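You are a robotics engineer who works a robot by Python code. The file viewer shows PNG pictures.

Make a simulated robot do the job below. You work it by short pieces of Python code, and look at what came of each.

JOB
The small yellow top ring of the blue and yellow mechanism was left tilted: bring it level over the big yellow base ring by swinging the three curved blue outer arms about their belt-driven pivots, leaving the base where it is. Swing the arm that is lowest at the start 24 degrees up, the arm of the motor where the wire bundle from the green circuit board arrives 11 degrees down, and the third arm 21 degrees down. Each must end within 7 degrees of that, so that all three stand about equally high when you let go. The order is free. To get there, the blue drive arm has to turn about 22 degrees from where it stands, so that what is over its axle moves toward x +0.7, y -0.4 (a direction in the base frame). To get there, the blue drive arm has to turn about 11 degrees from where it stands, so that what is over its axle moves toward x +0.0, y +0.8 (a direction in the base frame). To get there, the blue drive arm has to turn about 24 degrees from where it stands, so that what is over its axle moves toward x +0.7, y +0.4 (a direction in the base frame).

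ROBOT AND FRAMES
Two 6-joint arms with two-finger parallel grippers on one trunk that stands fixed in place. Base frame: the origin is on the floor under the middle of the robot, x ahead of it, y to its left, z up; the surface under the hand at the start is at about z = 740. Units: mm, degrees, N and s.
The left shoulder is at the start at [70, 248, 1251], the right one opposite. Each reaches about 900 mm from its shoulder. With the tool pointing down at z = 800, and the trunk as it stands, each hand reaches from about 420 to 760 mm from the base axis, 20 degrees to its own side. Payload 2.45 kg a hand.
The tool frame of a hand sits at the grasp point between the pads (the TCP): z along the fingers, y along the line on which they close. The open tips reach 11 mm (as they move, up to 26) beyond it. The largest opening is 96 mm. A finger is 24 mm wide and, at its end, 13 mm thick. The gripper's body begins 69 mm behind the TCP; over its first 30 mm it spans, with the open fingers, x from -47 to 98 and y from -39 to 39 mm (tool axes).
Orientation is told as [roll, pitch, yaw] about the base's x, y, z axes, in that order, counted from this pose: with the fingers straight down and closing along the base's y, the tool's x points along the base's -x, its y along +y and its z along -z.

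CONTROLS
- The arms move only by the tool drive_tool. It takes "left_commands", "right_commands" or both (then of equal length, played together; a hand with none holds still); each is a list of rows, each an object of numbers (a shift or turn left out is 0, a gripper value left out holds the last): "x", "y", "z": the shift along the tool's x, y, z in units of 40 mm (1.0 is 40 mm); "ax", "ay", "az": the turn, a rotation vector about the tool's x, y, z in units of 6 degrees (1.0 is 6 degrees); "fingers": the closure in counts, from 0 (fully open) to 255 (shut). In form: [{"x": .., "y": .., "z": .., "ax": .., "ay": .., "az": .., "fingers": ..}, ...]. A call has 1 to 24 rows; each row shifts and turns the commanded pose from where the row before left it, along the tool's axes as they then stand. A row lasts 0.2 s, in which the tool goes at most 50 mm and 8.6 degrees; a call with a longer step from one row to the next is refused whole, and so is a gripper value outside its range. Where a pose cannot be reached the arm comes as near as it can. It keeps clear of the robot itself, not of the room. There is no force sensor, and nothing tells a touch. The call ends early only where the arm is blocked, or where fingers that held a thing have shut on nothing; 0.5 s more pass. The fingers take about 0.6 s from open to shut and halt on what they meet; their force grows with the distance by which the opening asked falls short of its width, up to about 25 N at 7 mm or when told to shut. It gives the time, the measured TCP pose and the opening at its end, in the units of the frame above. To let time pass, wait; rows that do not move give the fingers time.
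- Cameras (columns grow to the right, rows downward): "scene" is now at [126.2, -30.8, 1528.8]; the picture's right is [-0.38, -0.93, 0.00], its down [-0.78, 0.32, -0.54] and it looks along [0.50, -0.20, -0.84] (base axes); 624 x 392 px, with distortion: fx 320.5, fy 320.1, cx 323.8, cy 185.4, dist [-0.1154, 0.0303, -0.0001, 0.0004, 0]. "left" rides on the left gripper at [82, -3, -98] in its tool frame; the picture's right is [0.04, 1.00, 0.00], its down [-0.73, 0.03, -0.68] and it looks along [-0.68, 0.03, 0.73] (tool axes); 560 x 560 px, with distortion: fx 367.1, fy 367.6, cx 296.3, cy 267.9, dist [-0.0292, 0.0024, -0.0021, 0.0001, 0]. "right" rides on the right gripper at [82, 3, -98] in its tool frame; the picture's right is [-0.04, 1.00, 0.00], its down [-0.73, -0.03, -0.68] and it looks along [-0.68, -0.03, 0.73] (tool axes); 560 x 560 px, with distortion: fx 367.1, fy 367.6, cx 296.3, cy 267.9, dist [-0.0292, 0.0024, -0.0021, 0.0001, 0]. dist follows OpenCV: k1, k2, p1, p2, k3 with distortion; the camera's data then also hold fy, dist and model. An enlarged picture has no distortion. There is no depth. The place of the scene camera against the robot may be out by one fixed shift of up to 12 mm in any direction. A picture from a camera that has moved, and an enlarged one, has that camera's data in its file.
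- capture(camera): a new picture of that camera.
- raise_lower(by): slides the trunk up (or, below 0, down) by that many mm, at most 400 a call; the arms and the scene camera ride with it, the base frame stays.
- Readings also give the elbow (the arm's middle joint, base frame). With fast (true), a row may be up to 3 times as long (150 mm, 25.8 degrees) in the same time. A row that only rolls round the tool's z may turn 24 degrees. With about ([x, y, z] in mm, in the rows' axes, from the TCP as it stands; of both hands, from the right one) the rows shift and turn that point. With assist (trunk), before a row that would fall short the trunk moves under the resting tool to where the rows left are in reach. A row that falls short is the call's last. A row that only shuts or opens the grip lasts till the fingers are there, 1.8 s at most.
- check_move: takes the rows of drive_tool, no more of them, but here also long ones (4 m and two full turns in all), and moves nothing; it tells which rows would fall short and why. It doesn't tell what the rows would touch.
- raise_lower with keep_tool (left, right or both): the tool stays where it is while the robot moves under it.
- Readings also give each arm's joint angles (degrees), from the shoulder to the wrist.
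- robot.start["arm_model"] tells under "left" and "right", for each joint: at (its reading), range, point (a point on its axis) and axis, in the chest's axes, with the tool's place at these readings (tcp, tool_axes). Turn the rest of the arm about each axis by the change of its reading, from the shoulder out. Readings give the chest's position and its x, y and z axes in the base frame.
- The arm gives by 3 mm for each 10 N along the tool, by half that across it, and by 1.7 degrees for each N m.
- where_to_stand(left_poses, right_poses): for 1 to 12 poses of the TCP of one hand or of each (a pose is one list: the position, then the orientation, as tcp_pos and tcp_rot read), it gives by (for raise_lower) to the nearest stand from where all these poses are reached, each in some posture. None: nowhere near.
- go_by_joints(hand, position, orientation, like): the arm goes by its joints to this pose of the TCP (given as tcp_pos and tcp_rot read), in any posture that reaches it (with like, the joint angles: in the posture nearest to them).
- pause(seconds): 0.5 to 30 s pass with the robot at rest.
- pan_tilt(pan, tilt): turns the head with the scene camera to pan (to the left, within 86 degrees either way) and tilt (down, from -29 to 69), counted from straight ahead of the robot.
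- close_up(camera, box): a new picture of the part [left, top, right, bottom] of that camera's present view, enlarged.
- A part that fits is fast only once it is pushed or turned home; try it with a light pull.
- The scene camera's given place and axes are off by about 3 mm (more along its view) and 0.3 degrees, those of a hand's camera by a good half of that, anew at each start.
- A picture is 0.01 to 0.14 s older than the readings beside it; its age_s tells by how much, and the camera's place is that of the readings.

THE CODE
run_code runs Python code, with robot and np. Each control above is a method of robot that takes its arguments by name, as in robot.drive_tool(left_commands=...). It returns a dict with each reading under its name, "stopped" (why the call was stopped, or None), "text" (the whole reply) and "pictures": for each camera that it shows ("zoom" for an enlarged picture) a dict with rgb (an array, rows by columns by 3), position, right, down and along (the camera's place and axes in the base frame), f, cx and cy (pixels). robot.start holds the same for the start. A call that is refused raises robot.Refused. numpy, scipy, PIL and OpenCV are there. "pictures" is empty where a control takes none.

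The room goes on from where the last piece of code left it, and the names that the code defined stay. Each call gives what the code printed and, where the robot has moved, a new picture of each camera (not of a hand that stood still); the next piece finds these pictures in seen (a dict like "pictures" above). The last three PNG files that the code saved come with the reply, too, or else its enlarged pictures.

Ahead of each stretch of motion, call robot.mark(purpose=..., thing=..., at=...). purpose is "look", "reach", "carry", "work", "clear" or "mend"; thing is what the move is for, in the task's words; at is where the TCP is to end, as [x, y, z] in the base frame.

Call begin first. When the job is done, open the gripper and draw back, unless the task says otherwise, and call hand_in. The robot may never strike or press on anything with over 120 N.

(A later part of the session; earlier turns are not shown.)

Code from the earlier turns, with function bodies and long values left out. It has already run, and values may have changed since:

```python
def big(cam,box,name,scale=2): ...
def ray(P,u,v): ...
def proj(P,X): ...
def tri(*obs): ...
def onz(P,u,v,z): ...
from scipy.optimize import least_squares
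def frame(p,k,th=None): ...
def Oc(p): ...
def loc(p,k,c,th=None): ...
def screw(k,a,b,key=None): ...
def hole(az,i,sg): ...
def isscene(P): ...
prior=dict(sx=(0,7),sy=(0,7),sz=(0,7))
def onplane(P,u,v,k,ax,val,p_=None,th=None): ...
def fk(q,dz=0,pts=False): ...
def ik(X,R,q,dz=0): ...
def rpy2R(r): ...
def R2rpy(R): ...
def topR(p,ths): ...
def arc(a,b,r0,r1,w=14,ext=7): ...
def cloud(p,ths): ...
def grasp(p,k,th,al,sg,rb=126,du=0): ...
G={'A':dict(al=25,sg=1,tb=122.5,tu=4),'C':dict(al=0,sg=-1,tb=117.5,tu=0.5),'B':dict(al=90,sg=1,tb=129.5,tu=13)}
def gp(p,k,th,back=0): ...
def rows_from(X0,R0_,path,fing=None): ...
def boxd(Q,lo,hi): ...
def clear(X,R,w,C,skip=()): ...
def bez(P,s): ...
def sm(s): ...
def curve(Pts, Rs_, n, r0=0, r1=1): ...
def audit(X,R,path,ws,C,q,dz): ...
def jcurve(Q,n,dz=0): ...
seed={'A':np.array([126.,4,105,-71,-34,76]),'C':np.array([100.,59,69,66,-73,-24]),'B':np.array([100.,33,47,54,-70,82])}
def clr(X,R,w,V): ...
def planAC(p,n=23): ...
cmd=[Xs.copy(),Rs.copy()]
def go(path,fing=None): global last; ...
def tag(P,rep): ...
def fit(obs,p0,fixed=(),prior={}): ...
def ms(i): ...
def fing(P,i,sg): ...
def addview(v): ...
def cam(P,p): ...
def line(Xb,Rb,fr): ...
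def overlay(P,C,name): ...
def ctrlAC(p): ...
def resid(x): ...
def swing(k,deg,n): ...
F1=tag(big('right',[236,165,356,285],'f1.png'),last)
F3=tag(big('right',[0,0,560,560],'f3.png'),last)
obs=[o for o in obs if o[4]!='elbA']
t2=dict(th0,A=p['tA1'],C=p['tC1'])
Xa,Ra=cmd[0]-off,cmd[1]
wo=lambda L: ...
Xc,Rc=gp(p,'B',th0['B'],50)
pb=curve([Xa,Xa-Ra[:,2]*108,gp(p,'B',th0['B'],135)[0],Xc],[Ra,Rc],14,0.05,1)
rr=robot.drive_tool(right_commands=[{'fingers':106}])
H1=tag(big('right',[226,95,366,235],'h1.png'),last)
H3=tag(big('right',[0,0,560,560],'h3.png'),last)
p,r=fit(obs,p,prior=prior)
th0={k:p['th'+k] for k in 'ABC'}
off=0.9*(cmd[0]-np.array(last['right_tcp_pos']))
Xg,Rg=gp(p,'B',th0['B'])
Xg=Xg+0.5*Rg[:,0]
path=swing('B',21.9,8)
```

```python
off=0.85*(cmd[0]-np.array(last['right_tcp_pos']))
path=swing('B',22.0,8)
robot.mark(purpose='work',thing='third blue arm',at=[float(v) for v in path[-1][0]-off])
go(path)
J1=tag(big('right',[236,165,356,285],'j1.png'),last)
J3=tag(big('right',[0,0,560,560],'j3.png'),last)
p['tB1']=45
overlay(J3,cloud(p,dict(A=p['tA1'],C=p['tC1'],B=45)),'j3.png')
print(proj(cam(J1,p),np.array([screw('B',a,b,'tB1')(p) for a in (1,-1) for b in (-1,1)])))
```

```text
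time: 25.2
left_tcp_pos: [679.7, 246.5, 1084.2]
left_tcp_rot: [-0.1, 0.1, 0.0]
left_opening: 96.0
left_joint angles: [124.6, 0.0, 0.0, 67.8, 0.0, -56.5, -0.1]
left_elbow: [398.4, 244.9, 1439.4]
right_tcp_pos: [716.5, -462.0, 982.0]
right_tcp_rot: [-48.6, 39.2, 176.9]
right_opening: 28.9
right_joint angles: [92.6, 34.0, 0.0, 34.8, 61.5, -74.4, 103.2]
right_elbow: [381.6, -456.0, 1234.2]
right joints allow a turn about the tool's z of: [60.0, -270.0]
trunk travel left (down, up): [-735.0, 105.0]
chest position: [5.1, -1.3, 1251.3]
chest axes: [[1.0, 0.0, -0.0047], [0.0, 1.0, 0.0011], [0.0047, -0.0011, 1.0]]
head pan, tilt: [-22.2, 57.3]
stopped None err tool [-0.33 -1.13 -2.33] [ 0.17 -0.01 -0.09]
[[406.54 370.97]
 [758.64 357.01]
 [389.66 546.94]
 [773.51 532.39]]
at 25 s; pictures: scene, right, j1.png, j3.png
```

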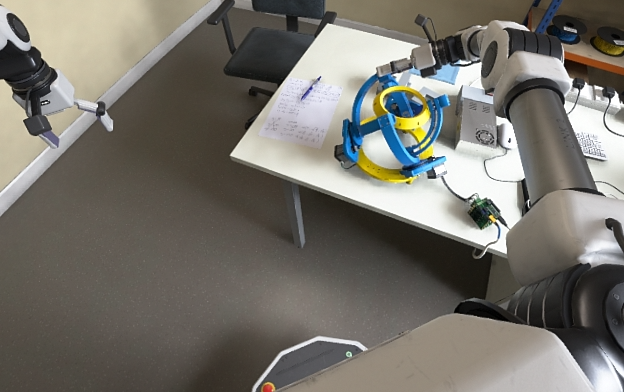

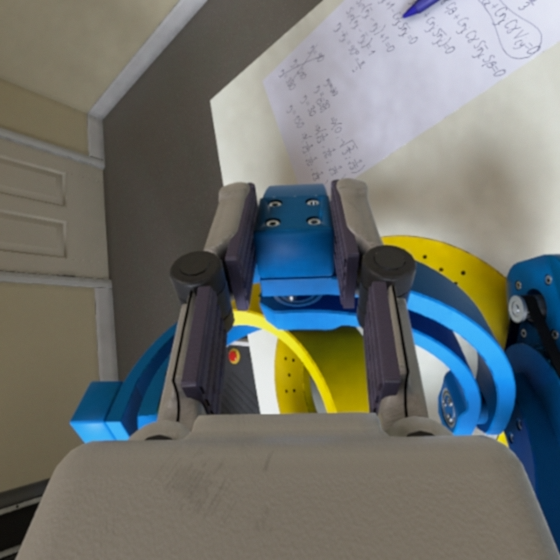

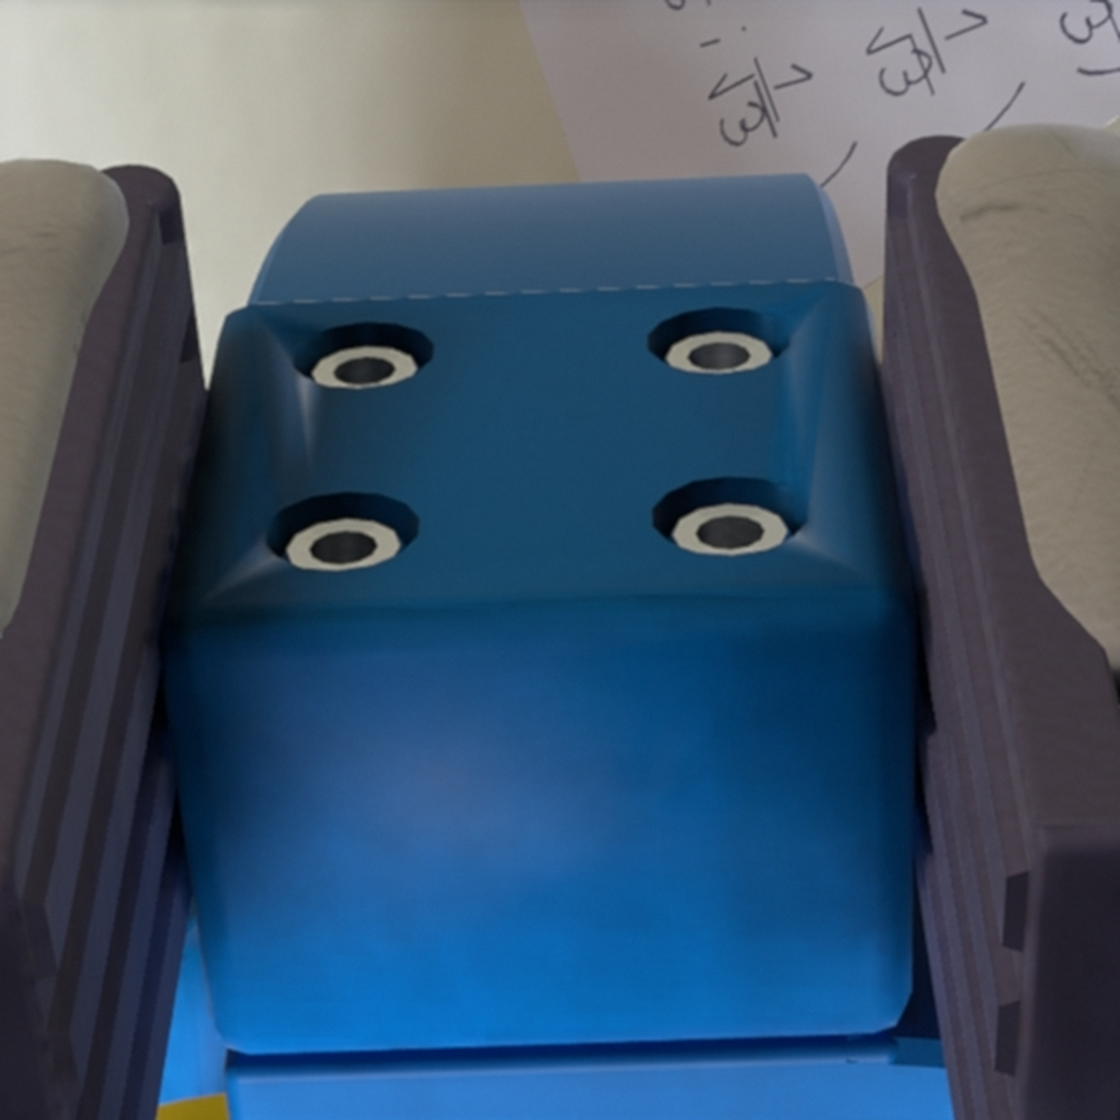

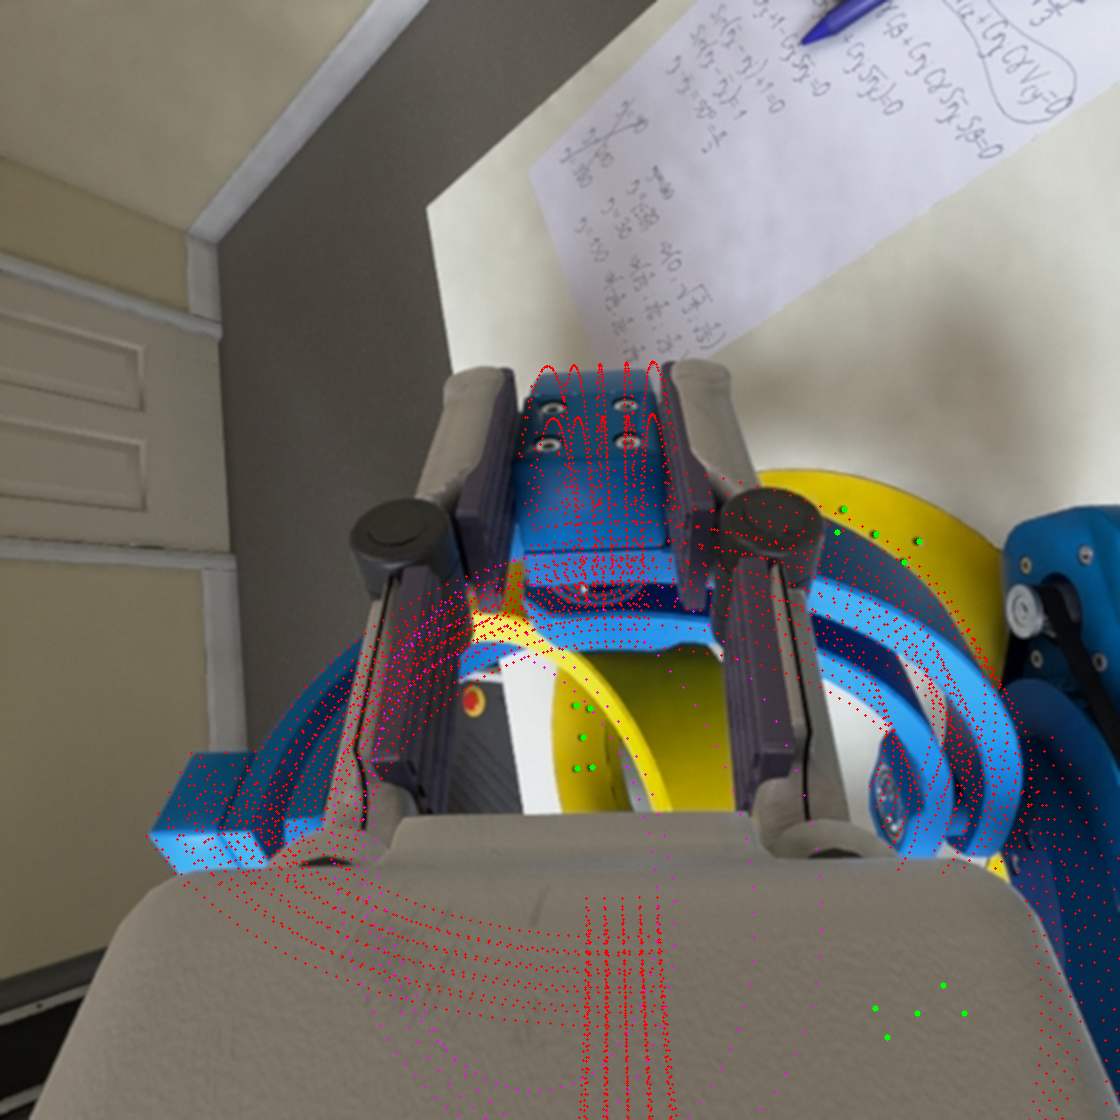

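```python
Xa,Ra=cmd[0]-off,cmd[1]
Xe=Xa-Ra[:,2]*70+[-30,0,70]
pr=curve([Xa,Xa-Ra[:,2]*55+Ra[:,0]*6,Xe],[Ra,Ra],7)
Cf=cloud(p,dict(A=44.7,B=44.5,C=45))
fs=[106,106,90,50,10,0,0];ws=[96-96*f/255 for f in fs]
q=audit(Xa,Ra,pr,ws,Cf,np.array([92,34,34,61,-74,103.]),0)
ck=robot.check_move(right_commands=rows_from(*cmd,wo(pr)))['text'];print(ck)
cl=[clear(a,b,w,Cf)[0] for (a,b),w in zip(pr,ws)]
if 'every row' in ck and min(cl)>5 and min(cl[2:])>20:
    robot.mark(purpose='clear',thing='third blue arm',at=[float(v) for v in Xe])
    go([tuple(cmd)]+wo(pr),[106]+fs)
    K1=big('scene',[325,62,460,190],'k1.png')
    K3=tag(big('right',[100,0,560,420],'k3.png'),last)
    overlay(K1,cloud(p,dict(A=45,B=45,C=45)),'k2.png');overlay(K3,cloud(p,dict(A=45,B=45,C=45)),'k3.png')
```

```text
[ 712. -467.  986.] step 8 0.0 [ 90.  34.  31.  62. -76. 105.] 0 (5.3, 'f+', 'arc2B') forearm 129
[ 704. -479.  999.] step 19 0.0 [ 93.  36.  33.  60. -76. 105.] 0 (8.7, 'f+', 'arc2B') forearm 144
[ 691. -493. 1021.] step 30 0.0 [ 98.  38.  39.  56. -76. 104.] 0 (36.2, 'f+', 'arc2B') forearm 170
[ 676. -503. 1046.] step 30 0.0 [105.  41.  44.  51. -75. 103.] 0 (61.7, 'f+', 'ring') forearm 194
[ 664. -509. 1068.] step 26 0.0 [110.  43.  49.  47. -73. 104.] 0 (79.3, 'f+', 'ring') forearm 216
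[ 656. -511. 1082.] step 16 0.0 [114.  44.  52.  44. -73. 104.] 0 (90.0, 'f+', 'ring') forearm 229
[ 653. -512. 1087.] step 6 0.0 [115.  45.  53.  43. -72. 104.] 0 (93.8, 'f+', 'ring') forearm 234
every row is in reach
time: 28.0
left_tcp_pos: [679.9, 246.3, 1083.9]
left_tcp_rot: [-0.1, 0.1, 0.0]
left_opening: 96.0
left_joint angles: [124.5, 0.0, 0.0, 67.7, 0.0, -56.6, -0.1]
left_elbow: [393.5, 248.7, 1436.9]
right_tcp_pos: [652.7, -513.0, 1087.7]
right_tcp_rot: [-48.8, 39.3, 177.0]
right_opening: 95.4
right_joint angles: [117.3, 45.6, 0.0, 55.6, 42.1, -71.1, 103.9]
right_elbow: [318.4, -514.3, 1341.8]
right joints allow a turn about the tool's z of: [60.0, -270.0]
trunk travel left (down, up): [-735.0, 105.0]
chest position: [5.0, -1.7, 1251.2]
chest axes: [[1.0, 0.0, -0.0047], [0.0, 1.0, 0.0015], [0.0046, -0.0015, 1.0]]
head pan, tilt: [-22.2, 57.3]
stopped None err tool [-1.77 -1.5  -3.14] [ 0.43 -0.   -0.22]
at 28 s; pictures: scene, right, k1.png, k2.png, k3.png
```

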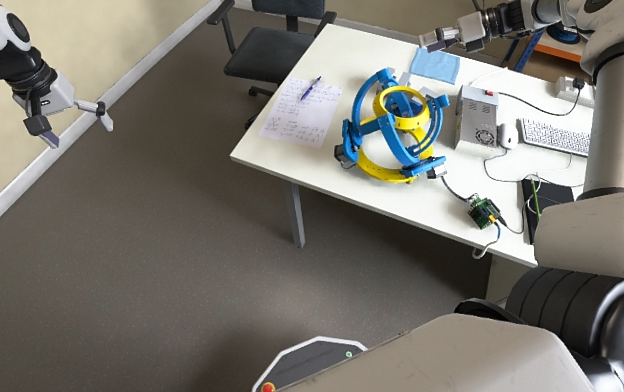

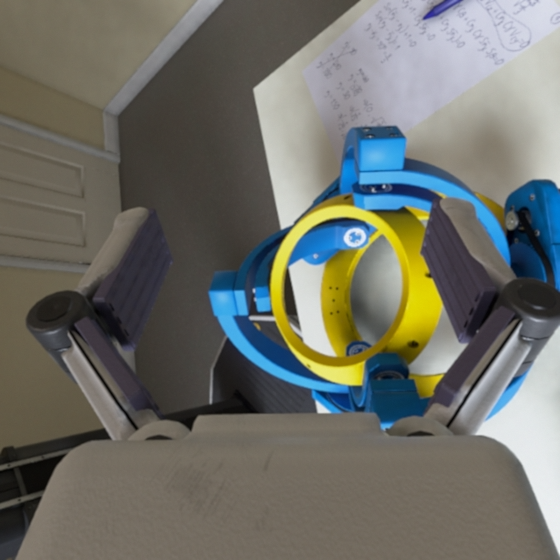

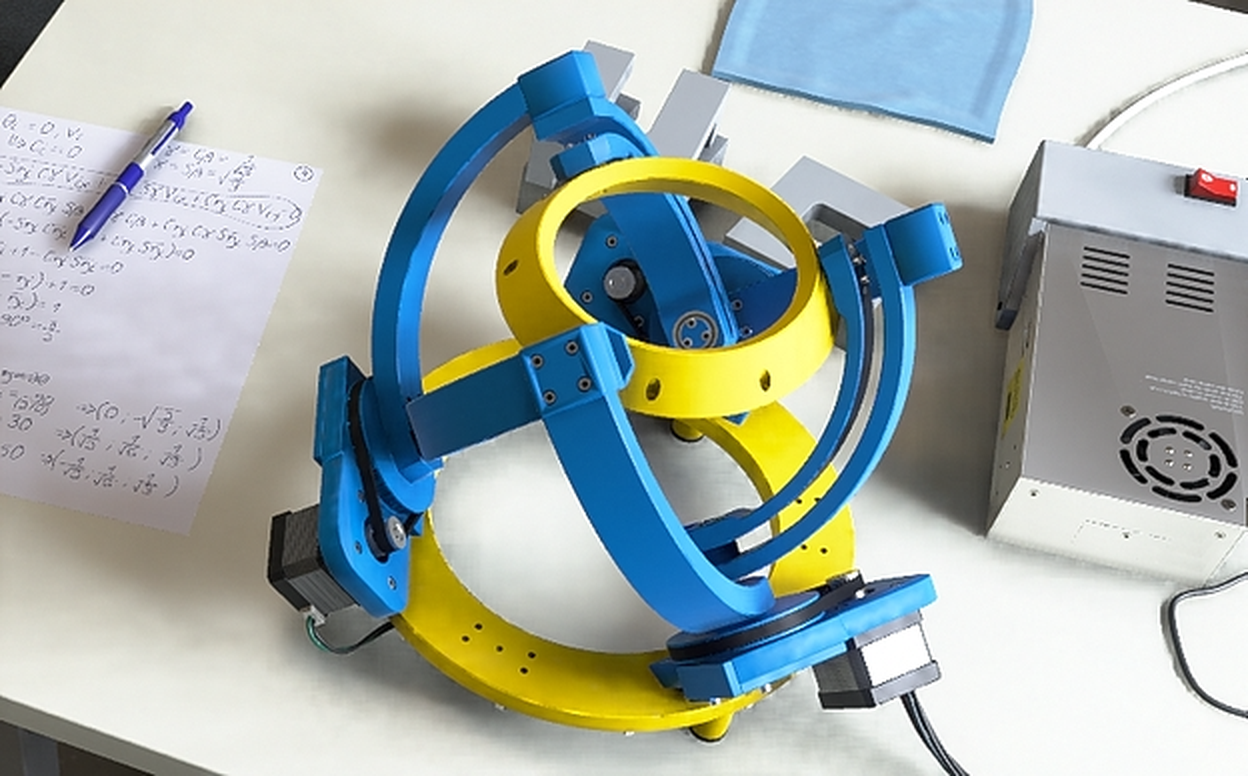

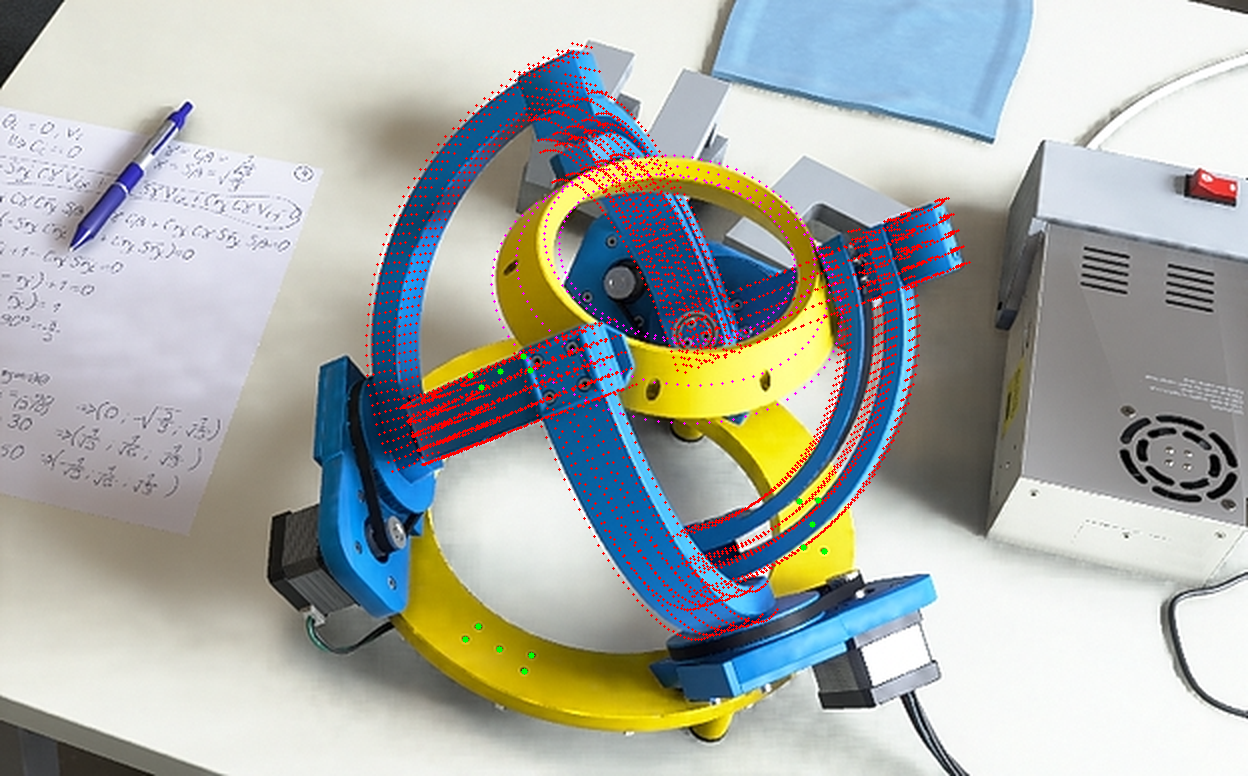

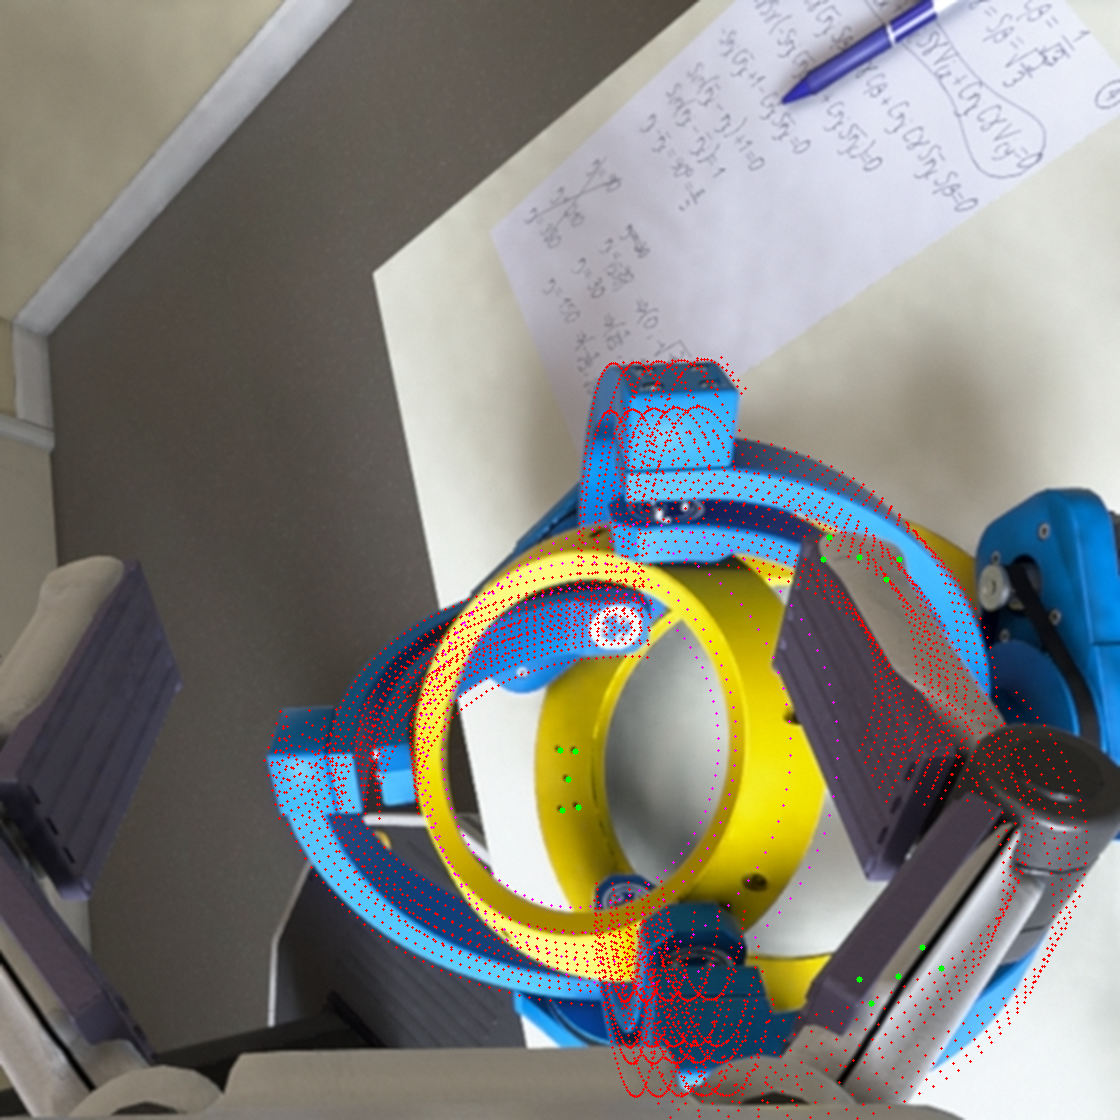

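```python
fin={}
for k,P,uv in [('A',K1,(560.5,373)),('C',K1,(948,236)),('B',K3,(675,378))]:
    s=least_squares(lambda t:proj(cam(P,p),loc(p,k,[p['du'],p['Rb'],0],t[0]))[0]-uv,[45.])
    fin[k]=s.x[0];print(k,'start %.1f end %.1f change %.1f height %.1f'%(p['th'+k],s.x[0],s.x[0]-p['th'+k],loc(p,k,[0,p['Rb'],0],s.x[0])[2]),s.fun)
print('ring tilt',np.degrees(np.arccos(topR(p,fin)[0].apply([0,0,1])[2])))
```

```text
A start 34.1 end 44.9 change 10.8 height 975.4 [0.07 0.18]
C start 69.0 end 45.4 change -23.7 height 974.7 [ 1.33 -0.41]
B start 23.3 end 44.4 change 21.1 height 976.0 [0.32 5.92]
ring tilt 0.6714661957106155
at 28 s; pictures: none, as the robot has not moved
```

Request:
hand_in()

```text
Handed in.
```

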